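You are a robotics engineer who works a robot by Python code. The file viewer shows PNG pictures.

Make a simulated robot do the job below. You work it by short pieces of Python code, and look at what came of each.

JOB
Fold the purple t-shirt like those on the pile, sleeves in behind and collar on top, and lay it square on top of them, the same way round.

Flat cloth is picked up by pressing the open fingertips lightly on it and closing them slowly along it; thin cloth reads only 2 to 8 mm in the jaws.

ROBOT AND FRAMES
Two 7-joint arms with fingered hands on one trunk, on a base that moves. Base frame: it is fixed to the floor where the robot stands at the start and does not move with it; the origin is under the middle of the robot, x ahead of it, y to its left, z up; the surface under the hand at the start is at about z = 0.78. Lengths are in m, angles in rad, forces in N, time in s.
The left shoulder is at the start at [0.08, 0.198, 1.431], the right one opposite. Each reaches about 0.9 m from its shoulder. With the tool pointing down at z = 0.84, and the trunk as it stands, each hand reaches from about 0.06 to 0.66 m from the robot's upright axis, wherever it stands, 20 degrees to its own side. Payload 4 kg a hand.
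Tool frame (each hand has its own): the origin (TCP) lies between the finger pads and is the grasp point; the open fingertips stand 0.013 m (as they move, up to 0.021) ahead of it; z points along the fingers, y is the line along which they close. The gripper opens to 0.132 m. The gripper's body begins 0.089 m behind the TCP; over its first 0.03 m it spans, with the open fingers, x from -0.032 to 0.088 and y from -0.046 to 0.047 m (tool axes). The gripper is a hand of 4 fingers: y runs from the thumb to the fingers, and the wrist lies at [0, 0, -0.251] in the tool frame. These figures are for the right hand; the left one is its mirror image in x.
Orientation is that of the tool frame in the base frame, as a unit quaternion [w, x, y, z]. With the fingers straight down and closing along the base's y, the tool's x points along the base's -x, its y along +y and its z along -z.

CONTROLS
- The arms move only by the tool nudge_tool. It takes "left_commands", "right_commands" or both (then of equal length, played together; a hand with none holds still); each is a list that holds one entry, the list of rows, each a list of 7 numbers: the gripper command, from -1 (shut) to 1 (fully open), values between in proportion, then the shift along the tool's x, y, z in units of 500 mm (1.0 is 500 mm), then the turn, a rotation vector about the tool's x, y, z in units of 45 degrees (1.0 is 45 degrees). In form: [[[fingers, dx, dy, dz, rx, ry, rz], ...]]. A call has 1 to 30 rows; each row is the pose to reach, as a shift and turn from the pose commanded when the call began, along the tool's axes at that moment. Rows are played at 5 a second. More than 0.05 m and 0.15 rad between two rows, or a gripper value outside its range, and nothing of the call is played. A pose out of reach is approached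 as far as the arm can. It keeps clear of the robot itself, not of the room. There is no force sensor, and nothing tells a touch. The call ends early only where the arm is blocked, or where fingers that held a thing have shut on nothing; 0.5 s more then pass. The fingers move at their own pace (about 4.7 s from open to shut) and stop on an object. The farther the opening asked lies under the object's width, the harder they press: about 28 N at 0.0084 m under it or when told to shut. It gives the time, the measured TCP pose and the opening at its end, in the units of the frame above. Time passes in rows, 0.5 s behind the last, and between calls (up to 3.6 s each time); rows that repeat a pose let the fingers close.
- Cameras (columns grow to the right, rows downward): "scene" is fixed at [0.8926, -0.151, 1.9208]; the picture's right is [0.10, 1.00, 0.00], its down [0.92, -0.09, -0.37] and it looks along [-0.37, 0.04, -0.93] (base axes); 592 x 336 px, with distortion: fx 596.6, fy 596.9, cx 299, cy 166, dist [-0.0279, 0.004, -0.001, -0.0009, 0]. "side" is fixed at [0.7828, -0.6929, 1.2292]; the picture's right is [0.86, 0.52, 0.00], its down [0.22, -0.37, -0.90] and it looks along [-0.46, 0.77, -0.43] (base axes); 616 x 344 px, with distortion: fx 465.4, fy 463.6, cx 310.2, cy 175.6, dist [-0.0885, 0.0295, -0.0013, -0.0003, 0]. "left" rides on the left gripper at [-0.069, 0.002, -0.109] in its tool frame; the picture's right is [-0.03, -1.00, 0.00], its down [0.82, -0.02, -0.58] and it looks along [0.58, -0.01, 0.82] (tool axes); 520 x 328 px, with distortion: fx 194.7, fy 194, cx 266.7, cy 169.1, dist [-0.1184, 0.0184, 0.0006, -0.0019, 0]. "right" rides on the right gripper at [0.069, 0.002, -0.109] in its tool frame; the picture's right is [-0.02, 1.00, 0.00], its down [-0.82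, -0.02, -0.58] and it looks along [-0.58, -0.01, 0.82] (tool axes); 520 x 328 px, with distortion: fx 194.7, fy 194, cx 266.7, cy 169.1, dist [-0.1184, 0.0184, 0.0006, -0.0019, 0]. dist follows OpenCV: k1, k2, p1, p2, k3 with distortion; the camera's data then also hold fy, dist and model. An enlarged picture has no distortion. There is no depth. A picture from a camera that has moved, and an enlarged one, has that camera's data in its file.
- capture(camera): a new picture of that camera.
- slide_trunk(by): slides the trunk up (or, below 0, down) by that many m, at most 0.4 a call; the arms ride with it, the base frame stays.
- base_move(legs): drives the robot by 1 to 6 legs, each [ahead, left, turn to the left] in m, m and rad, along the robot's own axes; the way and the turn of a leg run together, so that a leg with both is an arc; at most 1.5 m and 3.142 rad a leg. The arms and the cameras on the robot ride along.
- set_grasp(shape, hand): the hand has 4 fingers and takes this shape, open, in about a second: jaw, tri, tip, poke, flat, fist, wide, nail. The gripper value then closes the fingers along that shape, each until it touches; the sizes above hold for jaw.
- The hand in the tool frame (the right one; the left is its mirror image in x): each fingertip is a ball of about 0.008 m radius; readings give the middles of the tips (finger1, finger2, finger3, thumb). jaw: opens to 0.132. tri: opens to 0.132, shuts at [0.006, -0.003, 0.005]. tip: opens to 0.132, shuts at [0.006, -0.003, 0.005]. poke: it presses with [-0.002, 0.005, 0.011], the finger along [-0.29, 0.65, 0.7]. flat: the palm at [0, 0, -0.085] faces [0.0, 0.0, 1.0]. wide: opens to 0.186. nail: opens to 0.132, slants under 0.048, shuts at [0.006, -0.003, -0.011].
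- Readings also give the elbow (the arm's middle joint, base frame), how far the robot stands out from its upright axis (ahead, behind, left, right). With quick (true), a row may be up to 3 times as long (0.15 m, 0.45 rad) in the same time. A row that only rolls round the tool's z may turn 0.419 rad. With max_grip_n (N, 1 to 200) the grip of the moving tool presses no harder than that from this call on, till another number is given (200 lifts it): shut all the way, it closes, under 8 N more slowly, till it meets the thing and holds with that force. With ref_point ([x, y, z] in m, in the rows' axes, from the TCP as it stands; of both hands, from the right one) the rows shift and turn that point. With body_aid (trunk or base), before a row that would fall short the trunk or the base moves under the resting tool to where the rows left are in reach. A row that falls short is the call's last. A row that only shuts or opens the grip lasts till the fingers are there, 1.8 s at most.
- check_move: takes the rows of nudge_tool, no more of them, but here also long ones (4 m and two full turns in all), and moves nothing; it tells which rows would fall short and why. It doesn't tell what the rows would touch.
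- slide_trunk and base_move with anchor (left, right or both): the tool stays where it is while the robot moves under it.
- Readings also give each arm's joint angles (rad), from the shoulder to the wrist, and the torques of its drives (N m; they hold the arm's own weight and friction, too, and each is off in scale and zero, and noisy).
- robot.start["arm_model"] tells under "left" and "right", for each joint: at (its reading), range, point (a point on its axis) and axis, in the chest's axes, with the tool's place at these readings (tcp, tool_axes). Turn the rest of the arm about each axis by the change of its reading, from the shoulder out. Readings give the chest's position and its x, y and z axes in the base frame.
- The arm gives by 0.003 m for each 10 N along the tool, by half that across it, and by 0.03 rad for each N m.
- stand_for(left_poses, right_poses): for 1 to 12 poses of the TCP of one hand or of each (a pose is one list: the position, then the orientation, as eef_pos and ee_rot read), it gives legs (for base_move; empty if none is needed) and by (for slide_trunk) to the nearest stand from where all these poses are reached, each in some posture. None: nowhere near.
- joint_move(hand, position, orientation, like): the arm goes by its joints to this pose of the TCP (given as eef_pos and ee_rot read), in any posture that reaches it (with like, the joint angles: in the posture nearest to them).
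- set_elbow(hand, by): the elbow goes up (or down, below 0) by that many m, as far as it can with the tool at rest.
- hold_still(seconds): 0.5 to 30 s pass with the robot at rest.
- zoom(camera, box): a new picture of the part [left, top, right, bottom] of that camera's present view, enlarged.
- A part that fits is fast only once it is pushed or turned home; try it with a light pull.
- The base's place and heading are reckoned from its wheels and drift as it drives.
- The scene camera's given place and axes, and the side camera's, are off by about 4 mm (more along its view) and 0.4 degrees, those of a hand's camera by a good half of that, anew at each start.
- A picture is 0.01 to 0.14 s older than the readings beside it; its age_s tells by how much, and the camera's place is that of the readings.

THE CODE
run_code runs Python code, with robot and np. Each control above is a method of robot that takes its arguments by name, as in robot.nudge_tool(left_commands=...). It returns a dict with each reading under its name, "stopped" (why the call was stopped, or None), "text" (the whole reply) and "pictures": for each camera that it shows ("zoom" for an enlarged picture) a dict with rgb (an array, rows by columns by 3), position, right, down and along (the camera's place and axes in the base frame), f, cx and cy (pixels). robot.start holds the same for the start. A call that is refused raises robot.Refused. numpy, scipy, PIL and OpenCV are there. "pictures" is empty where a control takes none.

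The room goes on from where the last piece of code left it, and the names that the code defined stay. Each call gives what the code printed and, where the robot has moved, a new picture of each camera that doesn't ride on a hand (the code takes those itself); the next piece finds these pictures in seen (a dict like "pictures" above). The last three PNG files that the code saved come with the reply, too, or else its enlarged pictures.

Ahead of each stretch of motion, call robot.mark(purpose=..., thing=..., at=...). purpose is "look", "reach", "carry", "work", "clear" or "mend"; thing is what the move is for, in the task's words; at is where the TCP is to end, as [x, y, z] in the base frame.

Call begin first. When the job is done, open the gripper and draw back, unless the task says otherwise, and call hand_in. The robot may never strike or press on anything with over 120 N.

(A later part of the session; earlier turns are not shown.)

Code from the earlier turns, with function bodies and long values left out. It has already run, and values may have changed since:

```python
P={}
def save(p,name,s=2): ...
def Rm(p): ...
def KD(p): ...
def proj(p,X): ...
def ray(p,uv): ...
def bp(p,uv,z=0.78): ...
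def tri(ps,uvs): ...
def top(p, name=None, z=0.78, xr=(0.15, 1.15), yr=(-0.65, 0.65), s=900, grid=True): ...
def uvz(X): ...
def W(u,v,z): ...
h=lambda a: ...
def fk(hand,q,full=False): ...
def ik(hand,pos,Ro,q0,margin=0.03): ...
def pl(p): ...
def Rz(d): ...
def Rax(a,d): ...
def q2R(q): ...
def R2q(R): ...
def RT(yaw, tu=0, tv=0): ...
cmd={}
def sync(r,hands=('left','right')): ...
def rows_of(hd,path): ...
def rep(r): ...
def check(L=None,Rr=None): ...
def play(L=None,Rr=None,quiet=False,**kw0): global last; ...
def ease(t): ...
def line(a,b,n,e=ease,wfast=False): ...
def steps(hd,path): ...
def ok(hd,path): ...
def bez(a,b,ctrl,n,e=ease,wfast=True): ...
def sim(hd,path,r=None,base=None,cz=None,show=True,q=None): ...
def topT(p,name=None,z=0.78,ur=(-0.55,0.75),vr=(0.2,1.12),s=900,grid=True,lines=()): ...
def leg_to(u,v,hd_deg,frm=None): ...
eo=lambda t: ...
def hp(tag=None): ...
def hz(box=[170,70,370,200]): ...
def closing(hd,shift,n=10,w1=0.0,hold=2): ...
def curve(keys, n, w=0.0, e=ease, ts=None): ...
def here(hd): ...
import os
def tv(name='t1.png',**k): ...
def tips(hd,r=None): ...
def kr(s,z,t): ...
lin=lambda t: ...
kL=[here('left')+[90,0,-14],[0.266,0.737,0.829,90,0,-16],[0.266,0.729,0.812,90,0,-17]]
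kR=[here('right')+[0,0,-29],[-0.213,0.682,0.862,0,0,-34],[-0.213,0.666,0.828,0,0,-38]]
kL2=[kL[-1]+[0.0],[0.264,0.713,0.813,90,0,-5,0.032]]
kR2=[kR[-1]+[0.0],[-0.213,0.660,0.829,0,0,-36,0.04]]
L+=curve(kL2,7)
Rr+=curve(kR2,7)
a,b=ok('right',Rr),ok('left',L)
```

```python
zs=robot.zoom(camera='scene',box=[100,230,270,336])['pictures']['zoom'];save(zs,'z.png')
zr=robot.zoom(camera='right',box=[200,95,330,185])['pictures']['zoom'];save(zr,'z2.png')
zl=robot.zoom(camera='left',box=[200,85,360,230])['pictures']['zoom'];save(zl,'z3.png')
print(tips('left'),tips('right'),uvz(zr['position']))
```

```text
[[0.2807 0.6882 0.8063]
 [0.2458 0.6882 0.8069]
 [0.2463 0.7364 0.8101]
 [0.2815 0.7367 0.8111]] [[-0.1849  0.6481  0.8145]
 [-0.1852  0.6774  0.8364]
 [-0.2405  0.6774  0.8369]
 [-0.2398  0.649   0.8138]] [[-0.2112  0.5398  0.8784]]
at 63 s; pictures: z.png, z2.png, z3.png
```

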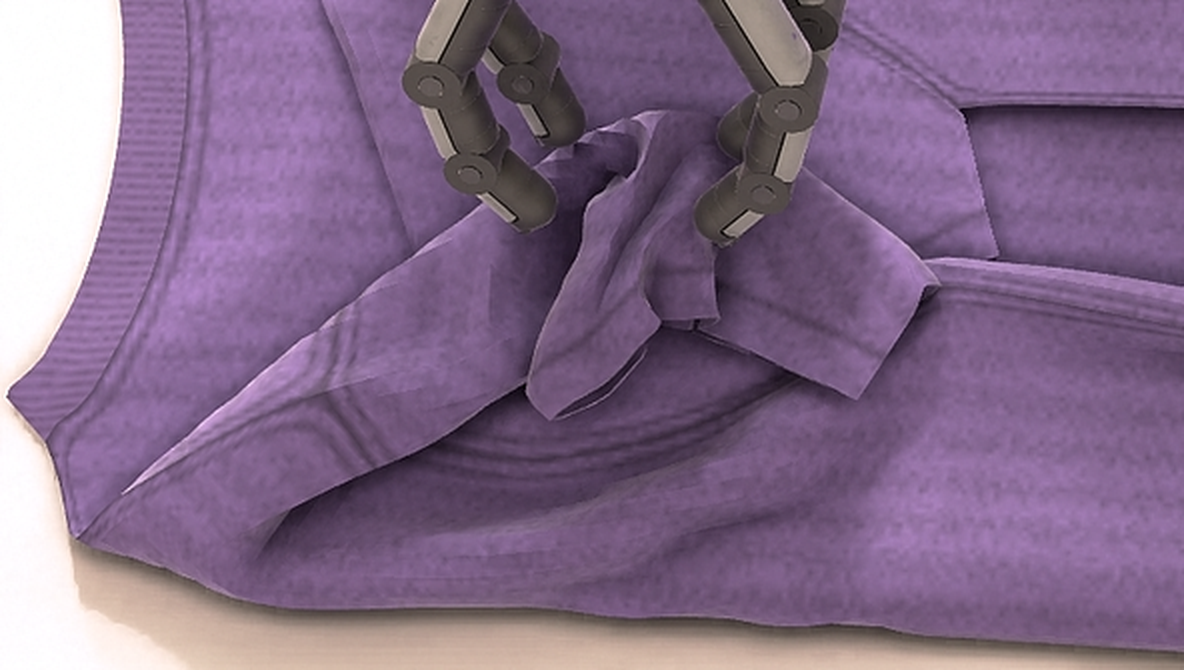

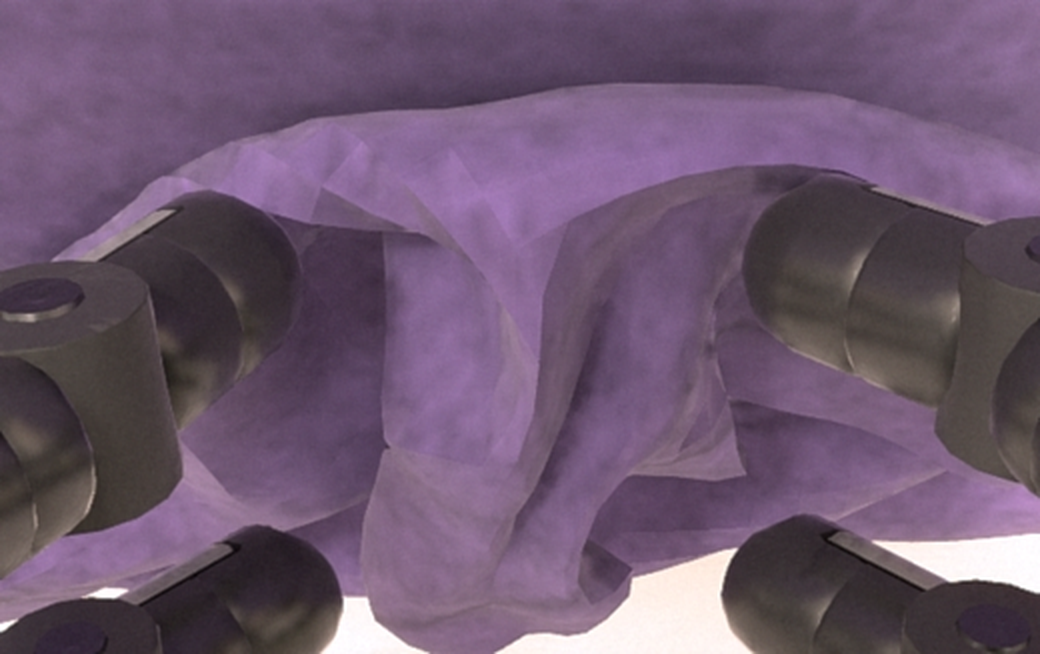

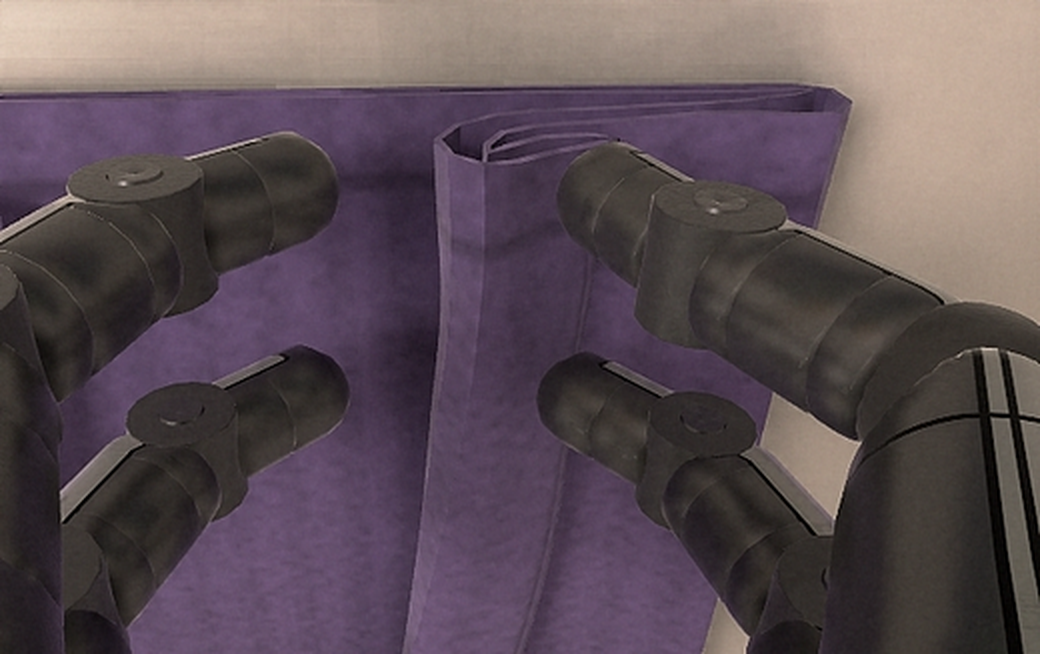

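```python
tp=tips('right')
o1=uvz(bp(zs,[h([531,204]),h([721,212])],0.8366));print(o1,tp[[2,1]])
off=(tp[[2,1]]-o1).mean(0);print('scene->robot offset',off)
zs2=dict(zs);zs2['position']=zs['position']+W(*off)
for nm,a,b in [('tip',[556,419],[490,653]),('left side',[527,392],[372,612]),('cuff corner',[718,318],[745,475]),('cuff right',[650,345],[630,575]),('root',[655,112],[540,100]),('L corner',[857,399],None)]:
    if b is None: print(nm,uvz(bp(zs2,[h(a)],0.795)));continue
    X,e=tri([zs2,zr],[h(a),h(b)]);print(nm,uvz(X),e)
print('L tail edge',uvz(bp(zl,[h([585,300]),h([530,640])],0.795)),'ridge',uvz(bp(zl,[h([438,300]),h([408,640])],0.795)))
```

```text
[[-0.2446  0.6797  0.8366]
 [-0.1886  0.6782  0.8366]] [[-0.2405  0.6774  0.8369]
 [-0.1852  0.6774  0.8364]]
scene->robot offset [ 3.75e-03 -1.55e-03  5.00e-05]
tip [[-0.223   0.7385  0.8285]] [array([5.5, 0.5]), array([-10.3,   2.3])]
left side [[-0.2368  0.7305  0.8234]] [array([0.2, 0. ]), array([-0.3,  0. ])]
cuff corner [[-0.1857  0.7035  0.814 ]] [array([0., 0.]), array([ 0. , -0.1])]
cuff right [[-0.2015  0.7144  0.8239]] [array([ 2.3, -0. ]), array([-4.8,  1. ])]
root [[-0.2128  0.6403  0.8038]] [array([ 3., -0.]), array([-10. ,   2.4])]
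L corner [[-0.1443  0.7213  0.795 ]]
L tail edge [[0.2594 0.7377 0.795 ]
 [0.1646 0.7353 0.795 ]] ridge [[0.26   0.7113 0.795 ]
 [0.1673 0.7055 0.795 ]]
at 63 s; pictures: none, as the robot has not moved
```

```python
robot.mark(purpose='mend',thing='turned-back far sleeve and edge of the purple t-shirt',at=W(-0.218,0.727,0.826).round(3).tolist())
kR=[here('right')+[0,0,-36],[-0.216,0.700,0.838,0,0,-20],[-0.218,0.726,0.826,0,0,-6]]
Rr=curve(kR,8,w=0.052)
p,R,w=Rr[-1];Rr+=[(p,R,0.052*(1-i/11)) for i in range(1,12)]+[(p,R,0.0)]
kL=[here('left')+[90,0,-5],[0.259,0.728,0.815,90,0,2],[0.256,0.731,0.8065,90,0,6],[0.256,0.705,0.806,90,0,7],[0.256,0.675,0.807,90,0,8],[0.256,0.652,0.813,90,0,9],[0.245,0.665,0.85,90,0,9]]
L=curve(kL,20,w=0.032,e=lin)
a,b=ok('right',Rr),ok('left',L);print(steps('left',L),steps('right',Rr),a,b)
r=play(L,Rr)
if r['stopped']: sync(r)
hz([120,20,420,230]);tv();
```

```text
(np.float64(0.0174), 0.043) (np.float64(0.0115), 0.082) every row is in reach every row is in reach
t 67.1 stopped None base [0.277, -0.1045, -0.158] chest z 1.2741
left uvz [0.2445 0.6644 0.8495] err mm [-0.6 -0.4 -0.5] rot err 0.2 w 0.0317 q [0.293, -0.66, 1.522, 0.955, 2.051, 2.571, -1.358]
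    tips [[-0.0169, 0.0245, 0.0051], [0.018, 0.0245, 0.0044], [0.0175, -0.0238, 0.0056], [-0.0177, -0.0242, 0.0048]] tq [-0.28, 6.8, 13.27, 5.83, -0.25, 0.05, -0.12]
right uvz [-0.2181  0.726   0.826 ] err mm [ 0.  -0.1 -0. ] rot err 0.3 w 0.0119 q [-0.105, -0.588, 1.182, 1.295, 0.785, -2.229, -0.661]
    tips [[0.0182, 0.007, 0.0019], [-0.0177, 0.005, 0.0003], [-0.0178, -0.0041, 0.0009], [0.0179, -0.0097, 0.0026]] tq [-0.45, 6.1, 12.13, 5.98, 0.19, 0.06, 0.03]
at 68 s; pictures: scene, side, hz.png, t1.png
```

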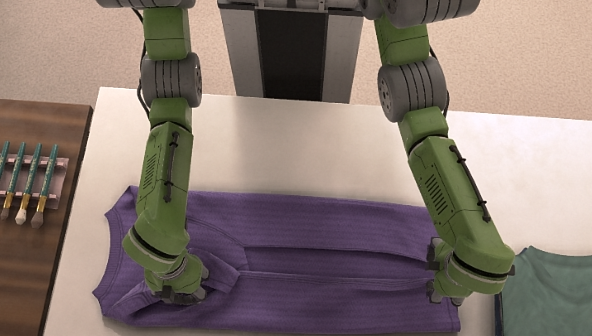

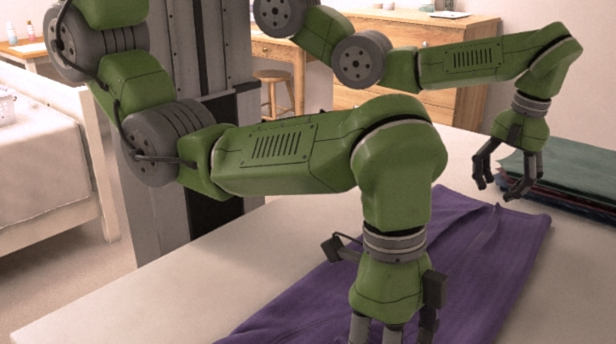

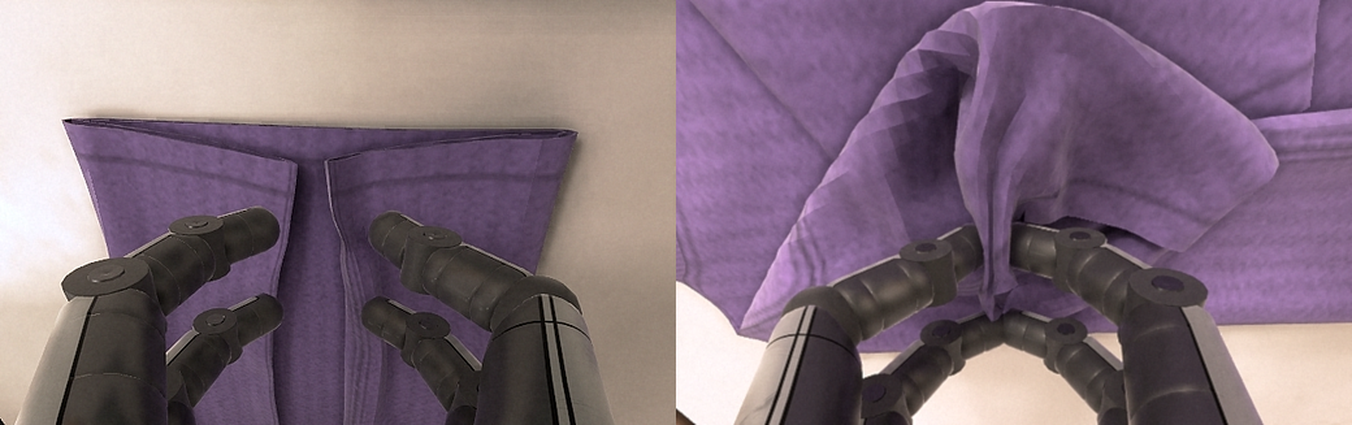

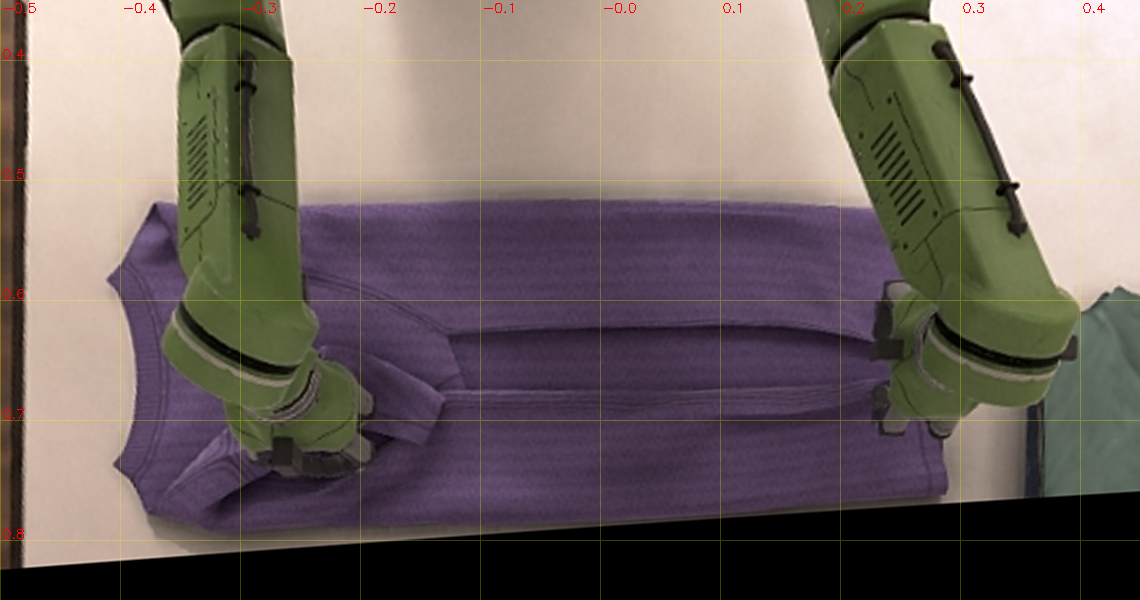

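```python
robot.mark(purpose='mend',thing='turned-back far sleeve of the purple t-shirt',at=W(-0.222,0.60,0.825).round(3).tolist())
kR=[here('right')+[0,0,-6],[-0.219,0.712,0.872,0,0,-10],[-0.221,0.672,0.912,0,0,-15],[-0.222,0.632,0.893,0,0,-19],[-0.222,0.610,0.858,0,0,-21],[-0.222,0.603,0.826,0,0,-22]]
Rr=curve(kR,14)
a=ok('right',Rr);print(steps('right',Rr),a)
r=play(None,Rr)
if r['stopped']: sync(r)
hz([120,20,420,230]);tv();
zs=robot.zoom(camera='scene',box=[100,230,270,336])['pictures']['zoom'];save(zs,'z.png')
```

```text
(np.float64(0.0271), 0.037) every row is in reach
t 71.3 stopped None base [0.277, -0.1045, -0.158] chest z 1.2698
left uvz [0.2445 0.6637 0.8502] err mm [-1.3 -0.3  0.2] rot err 0.2 w 0.0317 q [0.295, -0.675, 1.564, 0.923, 2.056, 2.564, -1.353]
    tips [[-0.0169, 0.0245, 0.0051], [0.018, 0.0245, 0.0044], [0.0175, -0.0238, 0.0056], [-0.0177, -0.0242, 0.0048]] tq [-0.8, 7.04, 12.96, 6.0, -0.16, -0.06, -0.09]
right uvz [-0.2222  0.6029  0.8259] err mm [-0.1 -0.1 -0.1] rot err 0.3 w 0.0116 q [-0.227, -1.1, 0.827, 2.082, 0.445, -1.73, -0.808]
    tips [[0.0184, 0.0057, 0.0021], [-0.0177, 0.005, 0.0003], [-0.0178, -0.0041, 0.0009], [0.0184, -0.0109, 0.0031]] tq [-0.86, -1.76, 6.87, 5.96, -0.24, 0.15, 0.12]
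at 71 s; pictures: scene, side, hz.png, t1.png, z.png
```

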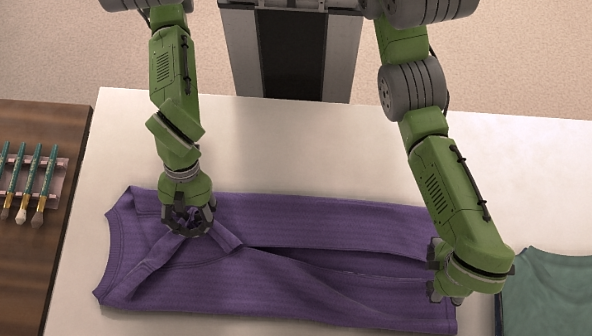

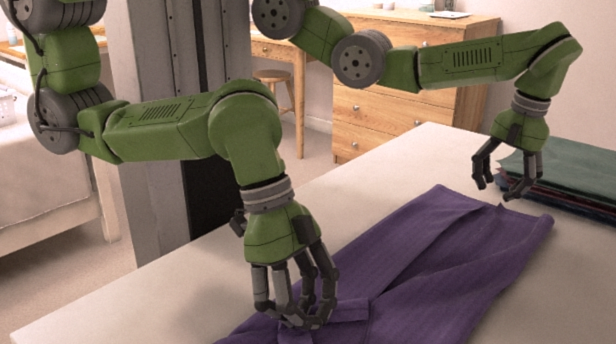

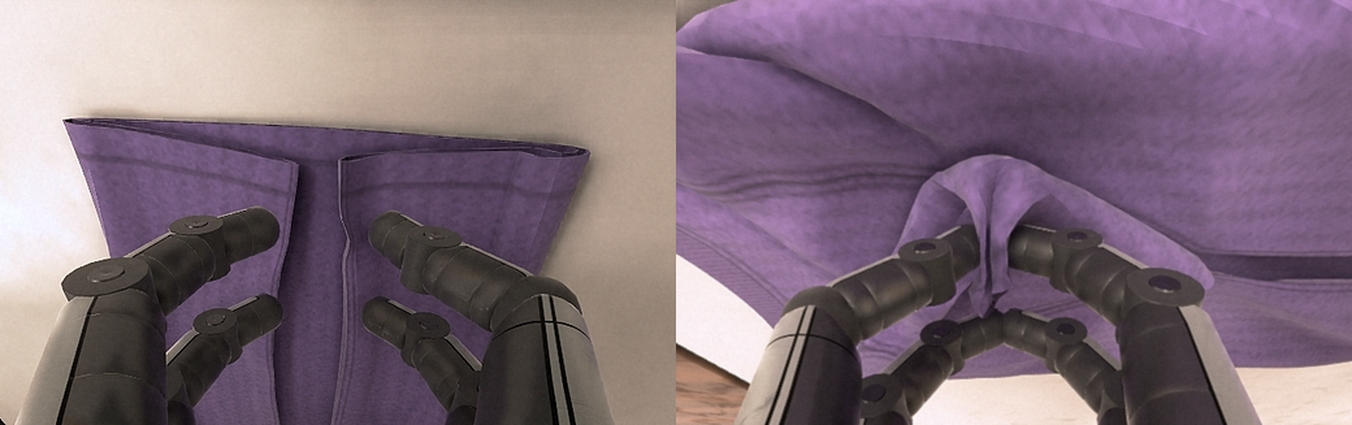

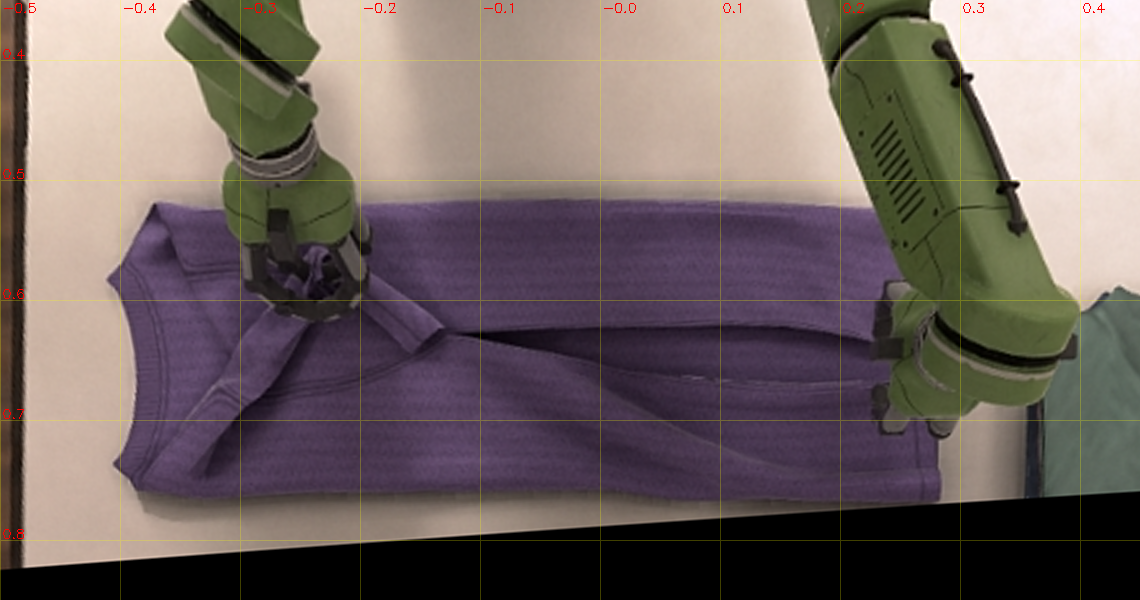

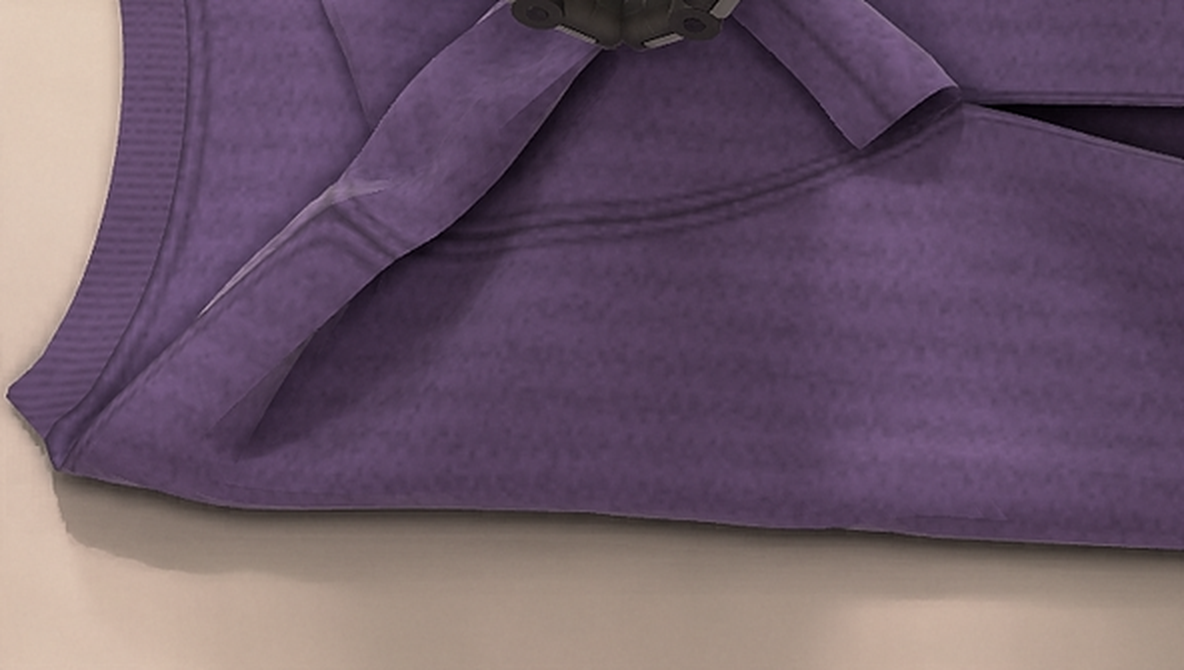

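```python
lg=leg_to(-0.045,0.228,-27);print(lg)
r=robot.base_move(legs=[lg],anchor='right');last=r;rep(r);sync(r);print(uvz(np.r_[r['robot x, y, heading'][:2],0]))
kR=[here('right')+[0,0,-22],[-0.222,0.665,0.915,0,0,-36],[-0.222,0.765,0.975,0,0,-50],[-0.222,0.818,0.950,0,0,-58],[-0.222,0.800,0.935,0,0,-62],[-0.222,0.745,0.905,0,0,-65]]
Rr=curve(kR,22,ts=[0,0.26,0.54,0.72,0.82,1])
o=sim('right',Rr[1::3]);a=ok('right',Rr);print(steps('right',Rr),a)
tv();
```

```text
[-0.06421513134974588, -0.002810428542351074, -0.4807905062299246]
t 75.5 stopped None base [0.2146, -0.084, -0.63] chest z 1.2698
left uvz [0.0531 0.6981 0.85  ] err mm [   0.7 -194.8    0. ] rot err 26.8 w 0.0317 q [0.293, -0.674, 1.564, 0.922, 2.056, 2.564, -1.351]
    tips [[-0.0169, 0.0245, 0.0051], [0.018, 0.0245, 0.0044], [0.0175, -0.0238, 0.0056], [-0.0177, -0.0242, 0.0048]] tq [-0.82, 6.88, 12.95, 5.9, -0.17, -0.01, -0.1]
right uvz [-0.2174  0.6049  0.8257] err mm [ 2.7  4.3 -0.3] rot err 0.8 w 0.0116 q [-0.597, -0.564, 0.951, 1.543, 0.553, -1.88, -0.855]
    tips [[0.018, 0.0046, 0.0007], [-0.0177, 0.005, 0.0003], [-0.0178, -0.0041, 0.0009], [0.0189, -0.0102, 0.0029]] tq [-0.25, 4.91, 11.4, 6.23, -0.02, 0.08, 0.05]
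[[-0.047   0.2256  0.    ]]
[-0.59 -0.56  0.97  1.57  0.54 -1.87 -0.85] err 0.0000 j3 [ 0.004 -0.247 -0.142] elbow z 0.988
[-0.58 -0.53  0.99  1.61  0.52 -1.84 -0.88] err 0.0000 j3 [ 0.007 -0.244 -0.145] elbow z 0.991
[-0.58 -0.44  0.98  1.6   0.47 -1.75 -0.93] err 0.0000 j3 [ 0.018 -0.236 -0.152] elbow z 0.993
[-0.56 -0.27  0.93  1.51  0.4  -1.6  -1.01] err 0.0000 j3 [ 0.041 -0.221 -0.162] elbow z 0.998
[-0.55 -0.12  0.78  1.39  0.27 -1.27 -1.12] err 0.0000 j3 [ 0.06  -0.208 -0.166] elbow z 0.992
[-0.56 -0.21  0.7   1.46  0.16 -1.02 -1.18] err 0.0000 j3 [ 0.048 -0.215 -0.164] elbow z 0.974
[-0.57 -0.33  0.66  1.56  0.09 -0.89 -1.18] err 0.0000 j3 [ 0.032 -0.227 -0.158] elbow z 0.964
(np.float64(0.0257), 0.049) every row is in reach
at 76 s; pictures: scene, side, t1.png
```

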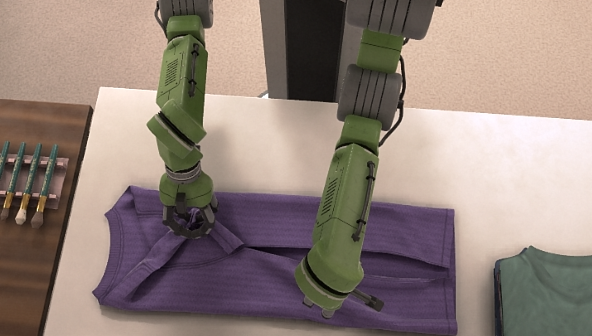

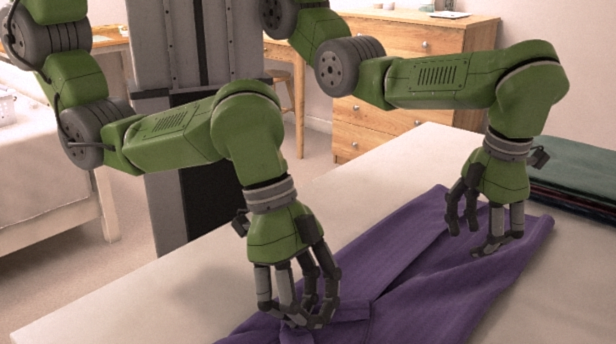

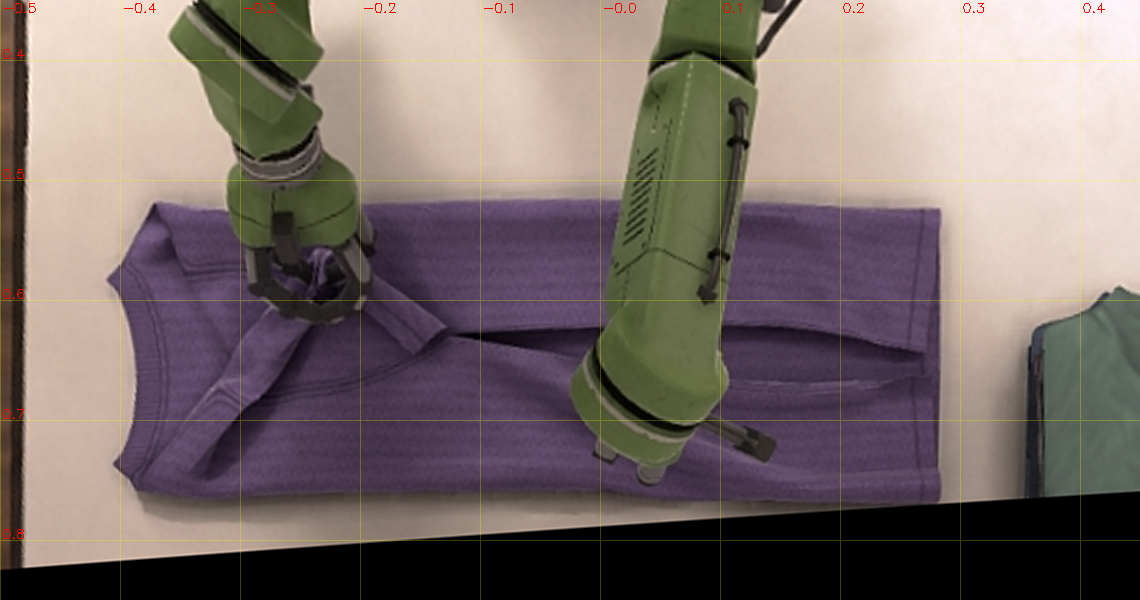

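```python
robot.mark(purpose='mend',thing='far side of the purple t-shirt, fold line back to the width of the pile',at=W(-0.222,0.68,0.85).round(3).tolist())
kL=[here('left')+[63.5,0,9],[0.055,0.705,0.90,45,0,0],[0.04,0.72,0.915,22,0,0],[0.02,0.74,0.915,0,0,0]]
L=curve(kL,22,w=0.036)
b=ok('left',L);print(b,steps('left',L))
r=play(L,Rr)
if r['stopped']: sync(r)
tv();hp('8');os.remove('left.png')
z=robot.zoom(camera='side',box=[200,150,616,344])['pictures']['zoom'];save(z,'z2.png')
```

```text
every row is in reach (np.float64(0.0073), 0.076)
clock: 77.8
left_eef_pos: [0.7021, -0.0626, 0.8876]
left_ee_rot: [-0.013, -0.365, 0.931, 0.005]
left_grip_width: 0.0353
left_shape: jaw
left_fingertips: [[-0.0181, 0.0263, 0.005], [0.0183, 0.0265, 0.0051], [0.018, -0.0265, 0.0056], [-0.018, -0.0266, 0.0059]]
left_joint angles: [0.346, -0.764, 1.59, 1.131, 2.07, 2.621, -1.62]
left_joint torques: [-0.71, 5.55, 13.62, 5.75, -0.11, -0.02, -0.05]
left_elbow: [0.423, 0.02, 1.058]
right_eef_pos: [0.6057, -0.3274, 0.9017]
right_ee_rot: [0.287, 0.08, 0.954, -0.022]
right_grip_width: 0.0116
right_shape: jaw
right_fingertips: [[0.018, 0.0046, 0.0007], [-0.0177, 0.005, 0.0003], [-0.0178, -0.0041, 0.0009], [0.0189, -0.0102, 0.0029]]
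right_joint angles: [-0.583, -0.559, 1.054, 1.587, 0.503, -1.812, -0.895]
right_joint torques: [-0.21, 6.21, 11.97, 6.0, -0.07, 0.26, 0.09]
right_elbow: [0.184, -0.292, 0.994]
left joints allow a turn about the tool's z of: [0.0, -4.712]
right joints allow a turn about the tool's z of: [4.014, -2.094]
trunk travel left (down, up): [-0.676, 0.164]
robot x, y, heading: [0.2147, -0.084, -0.63]
stands out: [0.5, 0.28, 0.4, 0.33]
chest position: [0.2137, -0.0846, 1.2665]
chest axes: [[0.8099, -0.5866, -0.0011], [0.5866, 0.8099, -0.0005], [0.0011, -0.0002, 1.0]]
stopped in row 8 (right hand): the arm was blocked; the commanded pose is now the measured one
t 77.8 stopped stopped in row 8 (right hand): the arm was blocked; the commanded pose is now the measured one base [0.2147, -0.084, -0.63] chest z 1.2665
left uvz [0.0554 0.7027 0.8876] err mm [-30.9  41.1 -27.4] rot err 52.4 w 0.0353 q [0.346, -0.764, 1.59, 1.131, 2.07, 2.621, -1.62]
    tips [[-0.0181, 0.0263, 0.005], [0.0183, 0.0265, 0.0051], [0.018, -0.0265, 0.0056], [-0.018, -0.0266, 0.0059]] tq [-0.71, 5.55, 13.62, 5.75, -0.11, -0.02, -0.05]
right uvz [-0.2218  0.6518  0.9017] err mm [-91.8  15.7  -3.3] rot err 31.5 w 0.0116 q [-0.583, -0.559, 1.054, 1.587, 0.503, -1.812, -0.895]
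    tips [[0.018, 0.0046, 0.0007], [-0.0177, 0.005, 0.0003], [-0.0178, -0.0041, 0.0009], [0.0189, -0.0102, 0.0029]] tq [-0.21, 6.21, 11.97, 6.0, -0.07, 0.26, 0.09]
at 78 s; pictures: scene, side, t1.png, right.png, z2.png
```

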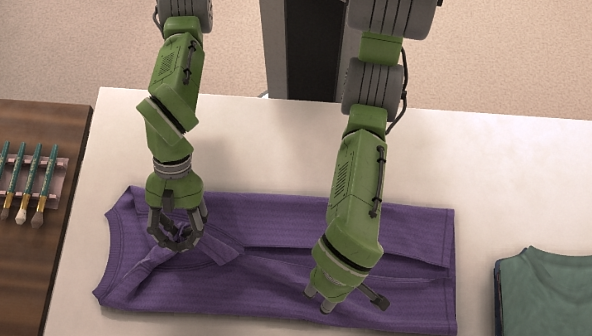

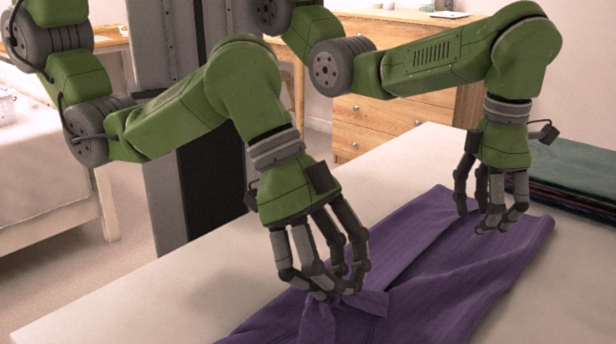

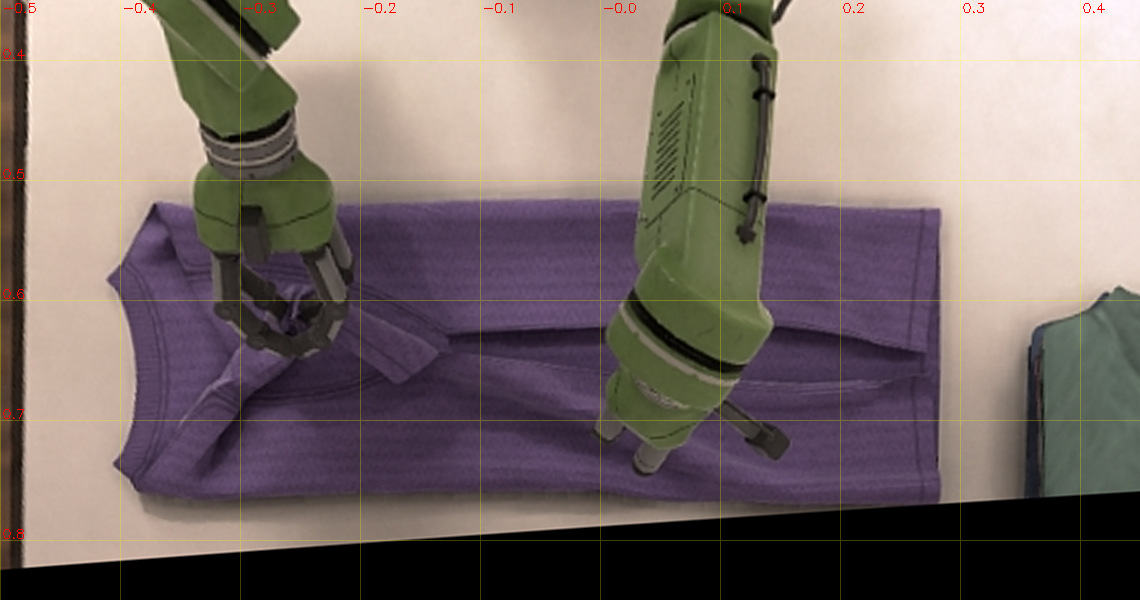

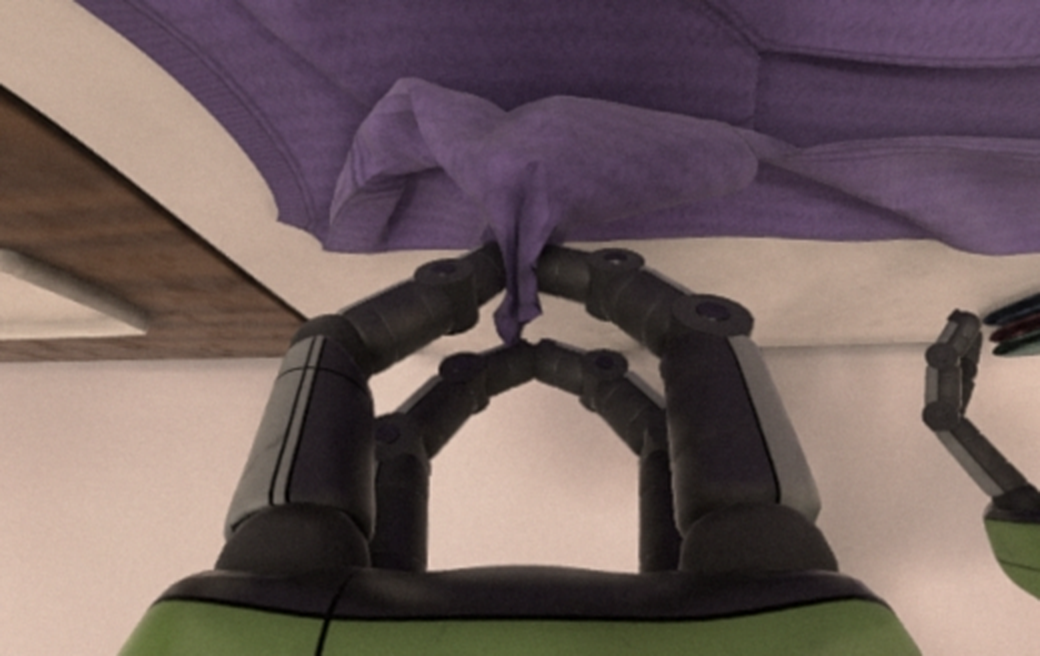

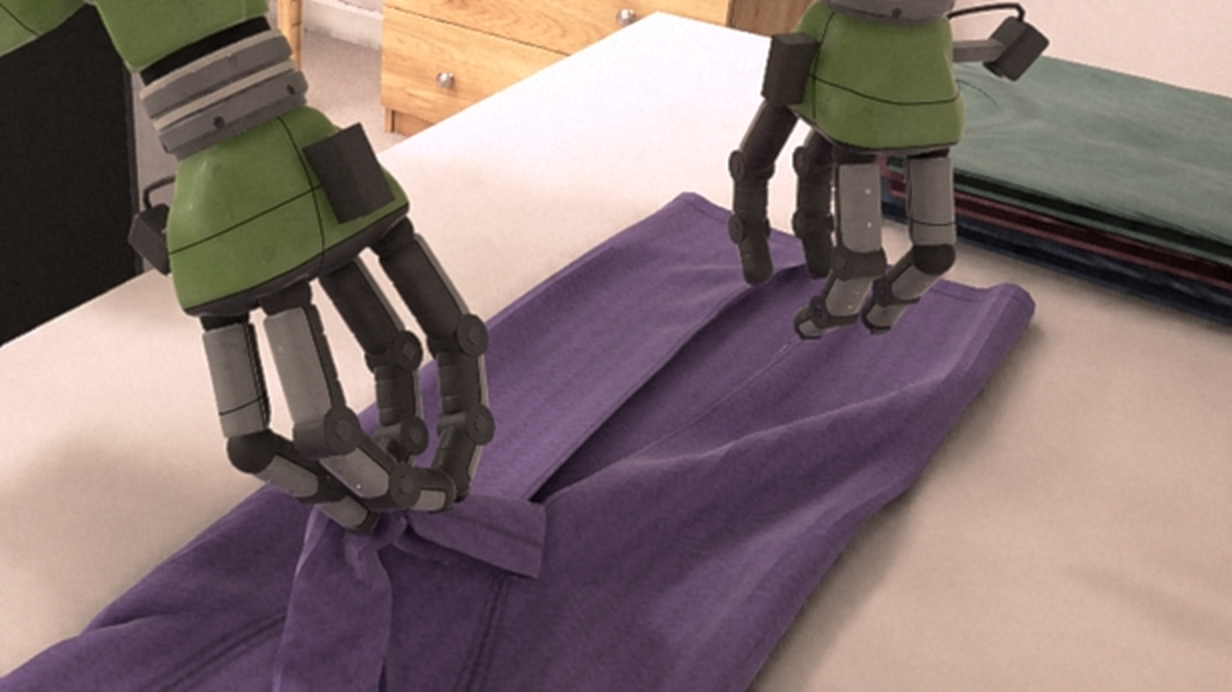

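```python
def colchk(hd,path,**k):
    o=sim(hd,path,show=False,**k);worst=9
    for q,e,_ in o:
        T,Ro,pts=fk(hd,q,True);j=pts[2];y=abs(j[1]);a=q[0]
        # inner, rearmost point of the upper joint against the column's front corner
        px=j[0]+0.065*np.sin(a)-0.05*np.cos(a);py=y-0.065*np.cos(a)-0.05*np.sin(a)
        worst=min(worst,max(px+0.058,py-0.115))
    return round(worst,3),round(max(e for _,e,_ in o),4)
print('now',colchk('left',[cmd['left']]))
kR=[here('right')+[0,0,-33.5],[-0.222,0.705,0.945,0,0,-42],[-0.222,0.765,0.975,0,0,-50],[-0.222,0.818,0.950,0,0,-58],[-0.222,0.800,0.935,0,0,-62],[-0.222,0.745,0.905,0,0,-65]]
Rr=curve(kR,18,ts=[0,0.22,0.43,0.65,0.78,1])
kL=[here('left')+[52.4,0,1.5],[0.035,0.765,0.905,36,0,2],[0.015,0.795,0.915,18,0,1],[0.005,0.80,0.915,0,0,0]]
L=curve(kL,18,w=0.036,e=lin)
print(colchk('left',L[2:]),colchk('right',Rr),ok('left',L),ok('right',Rr),steps('left',L),steps('right',Rr))
r=play(L,Rr)
if r['stopped']: sync(r)
tv();hp('8');os.remove('left.png')
z=robot.zoom(camera='side',box=[200,150,616,344])['pictures']['zoom'];save(z,'z2.png')
```

```text
now (np.float64(0.002), np.float64(0.0))
(np.float64(0.023), np.float64(0.0)) (np.float64(0.065), np.float64(0.0)) every row is in reach every row is in reach (np.float64(0.0136), 0.053) (np.float64(0.0226), 0.045)
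t 82.6 stopped None base [0.2147, -0.084, -0.63] chest z 1.2623
left uvz [0.0052 0.7998 0.9153] err mm [-0.1  0.2  0.3] rot err 0.2 w 0.0353 q [0.25, -0.26, 1.545, 0.667, 2.119, 2.55, -2.389]
    tips [[-0.0181, 0.0263, 0.005], [0.0183, 0.0265, 0.0051], [0.018, -0.0265, 0.0056], [-0.018, -0.0266, 0.0059]] tq [-1.55, 10.66, 14.13, 5.99, -0.14, 0.07, -0.07]
right uvz [-0.2223  0.745   0.9048] err mm [-0.  -0.3 -0.2] rot err 0.2 w 0.0116 q [-0.585, -0.468, 0.759, 1.559, 0.047, -0.841, -1.169]
    tips [[0.018, 0.0046, 0.0007], [-0.0177, 0.005, 0.0003], [-0.0178, -0.0041, 0.0009], [0.0189, -0.0102, 0.0029]] tq [-0.43, 6.68, 11.16, 6.54, -0.26, 0.74, 0.05]
at 83 s; pictures: scene, side, t1.png, right.png, z2.png
```

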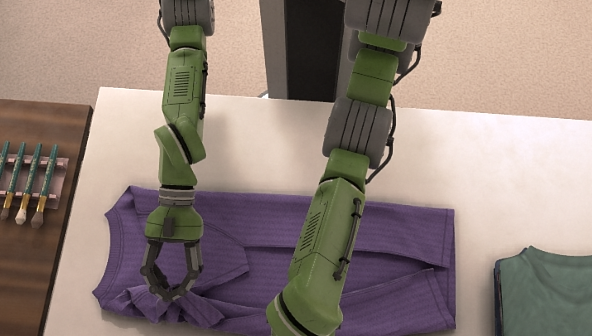

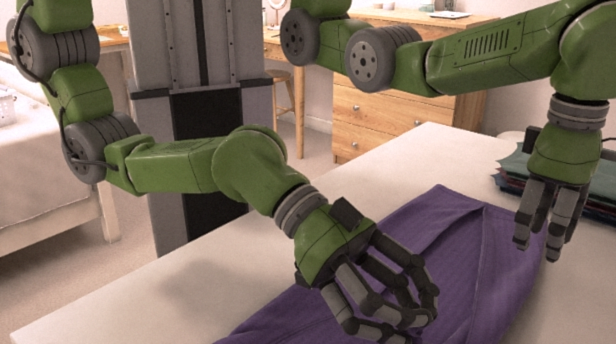

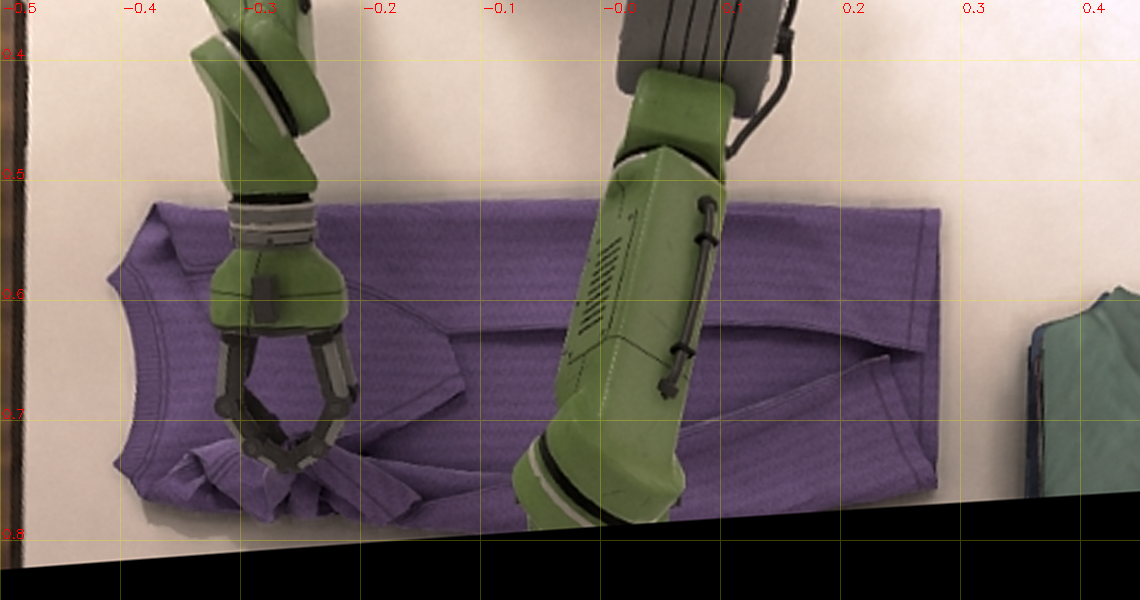

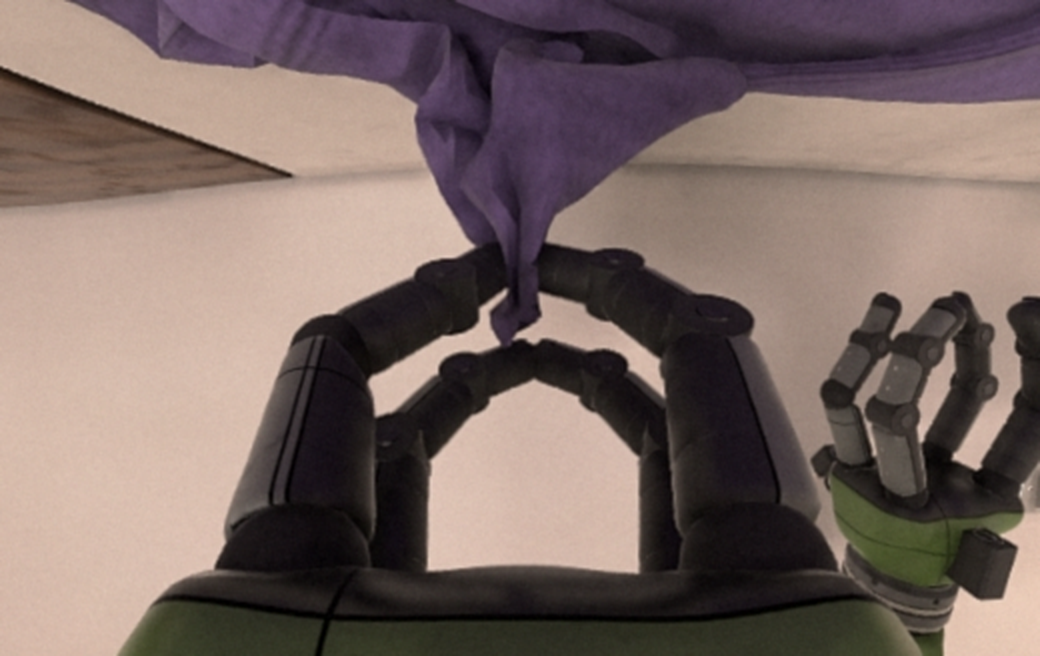

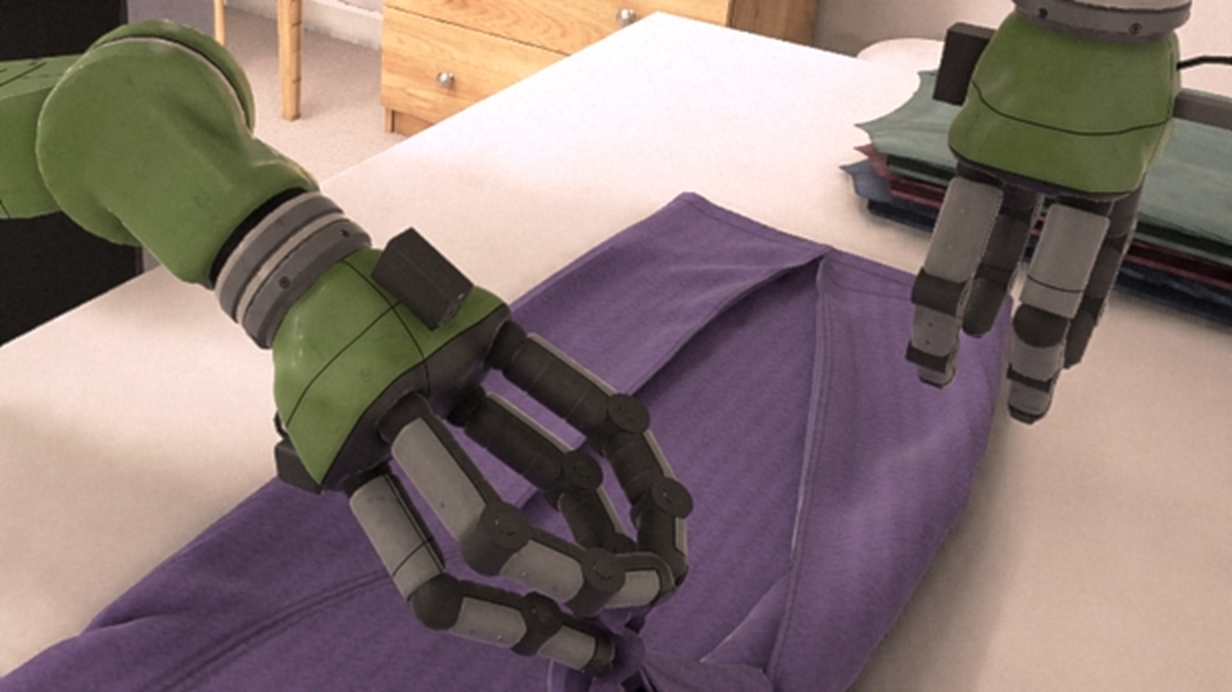

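```python
save(P['left8'],'left.png')
topT(P['left8'],'t2.png',z=0.788,vr=(0.45,0.95),ur=(-0.5,0.45),s=1200)
zs=robot.zoom(camera='scene',box=[80,220,280,336])['pictures']['zoom'];save(zs,'z.png')
```

```text
at 83 s; pictures: left.png, t2.png, z.png
```

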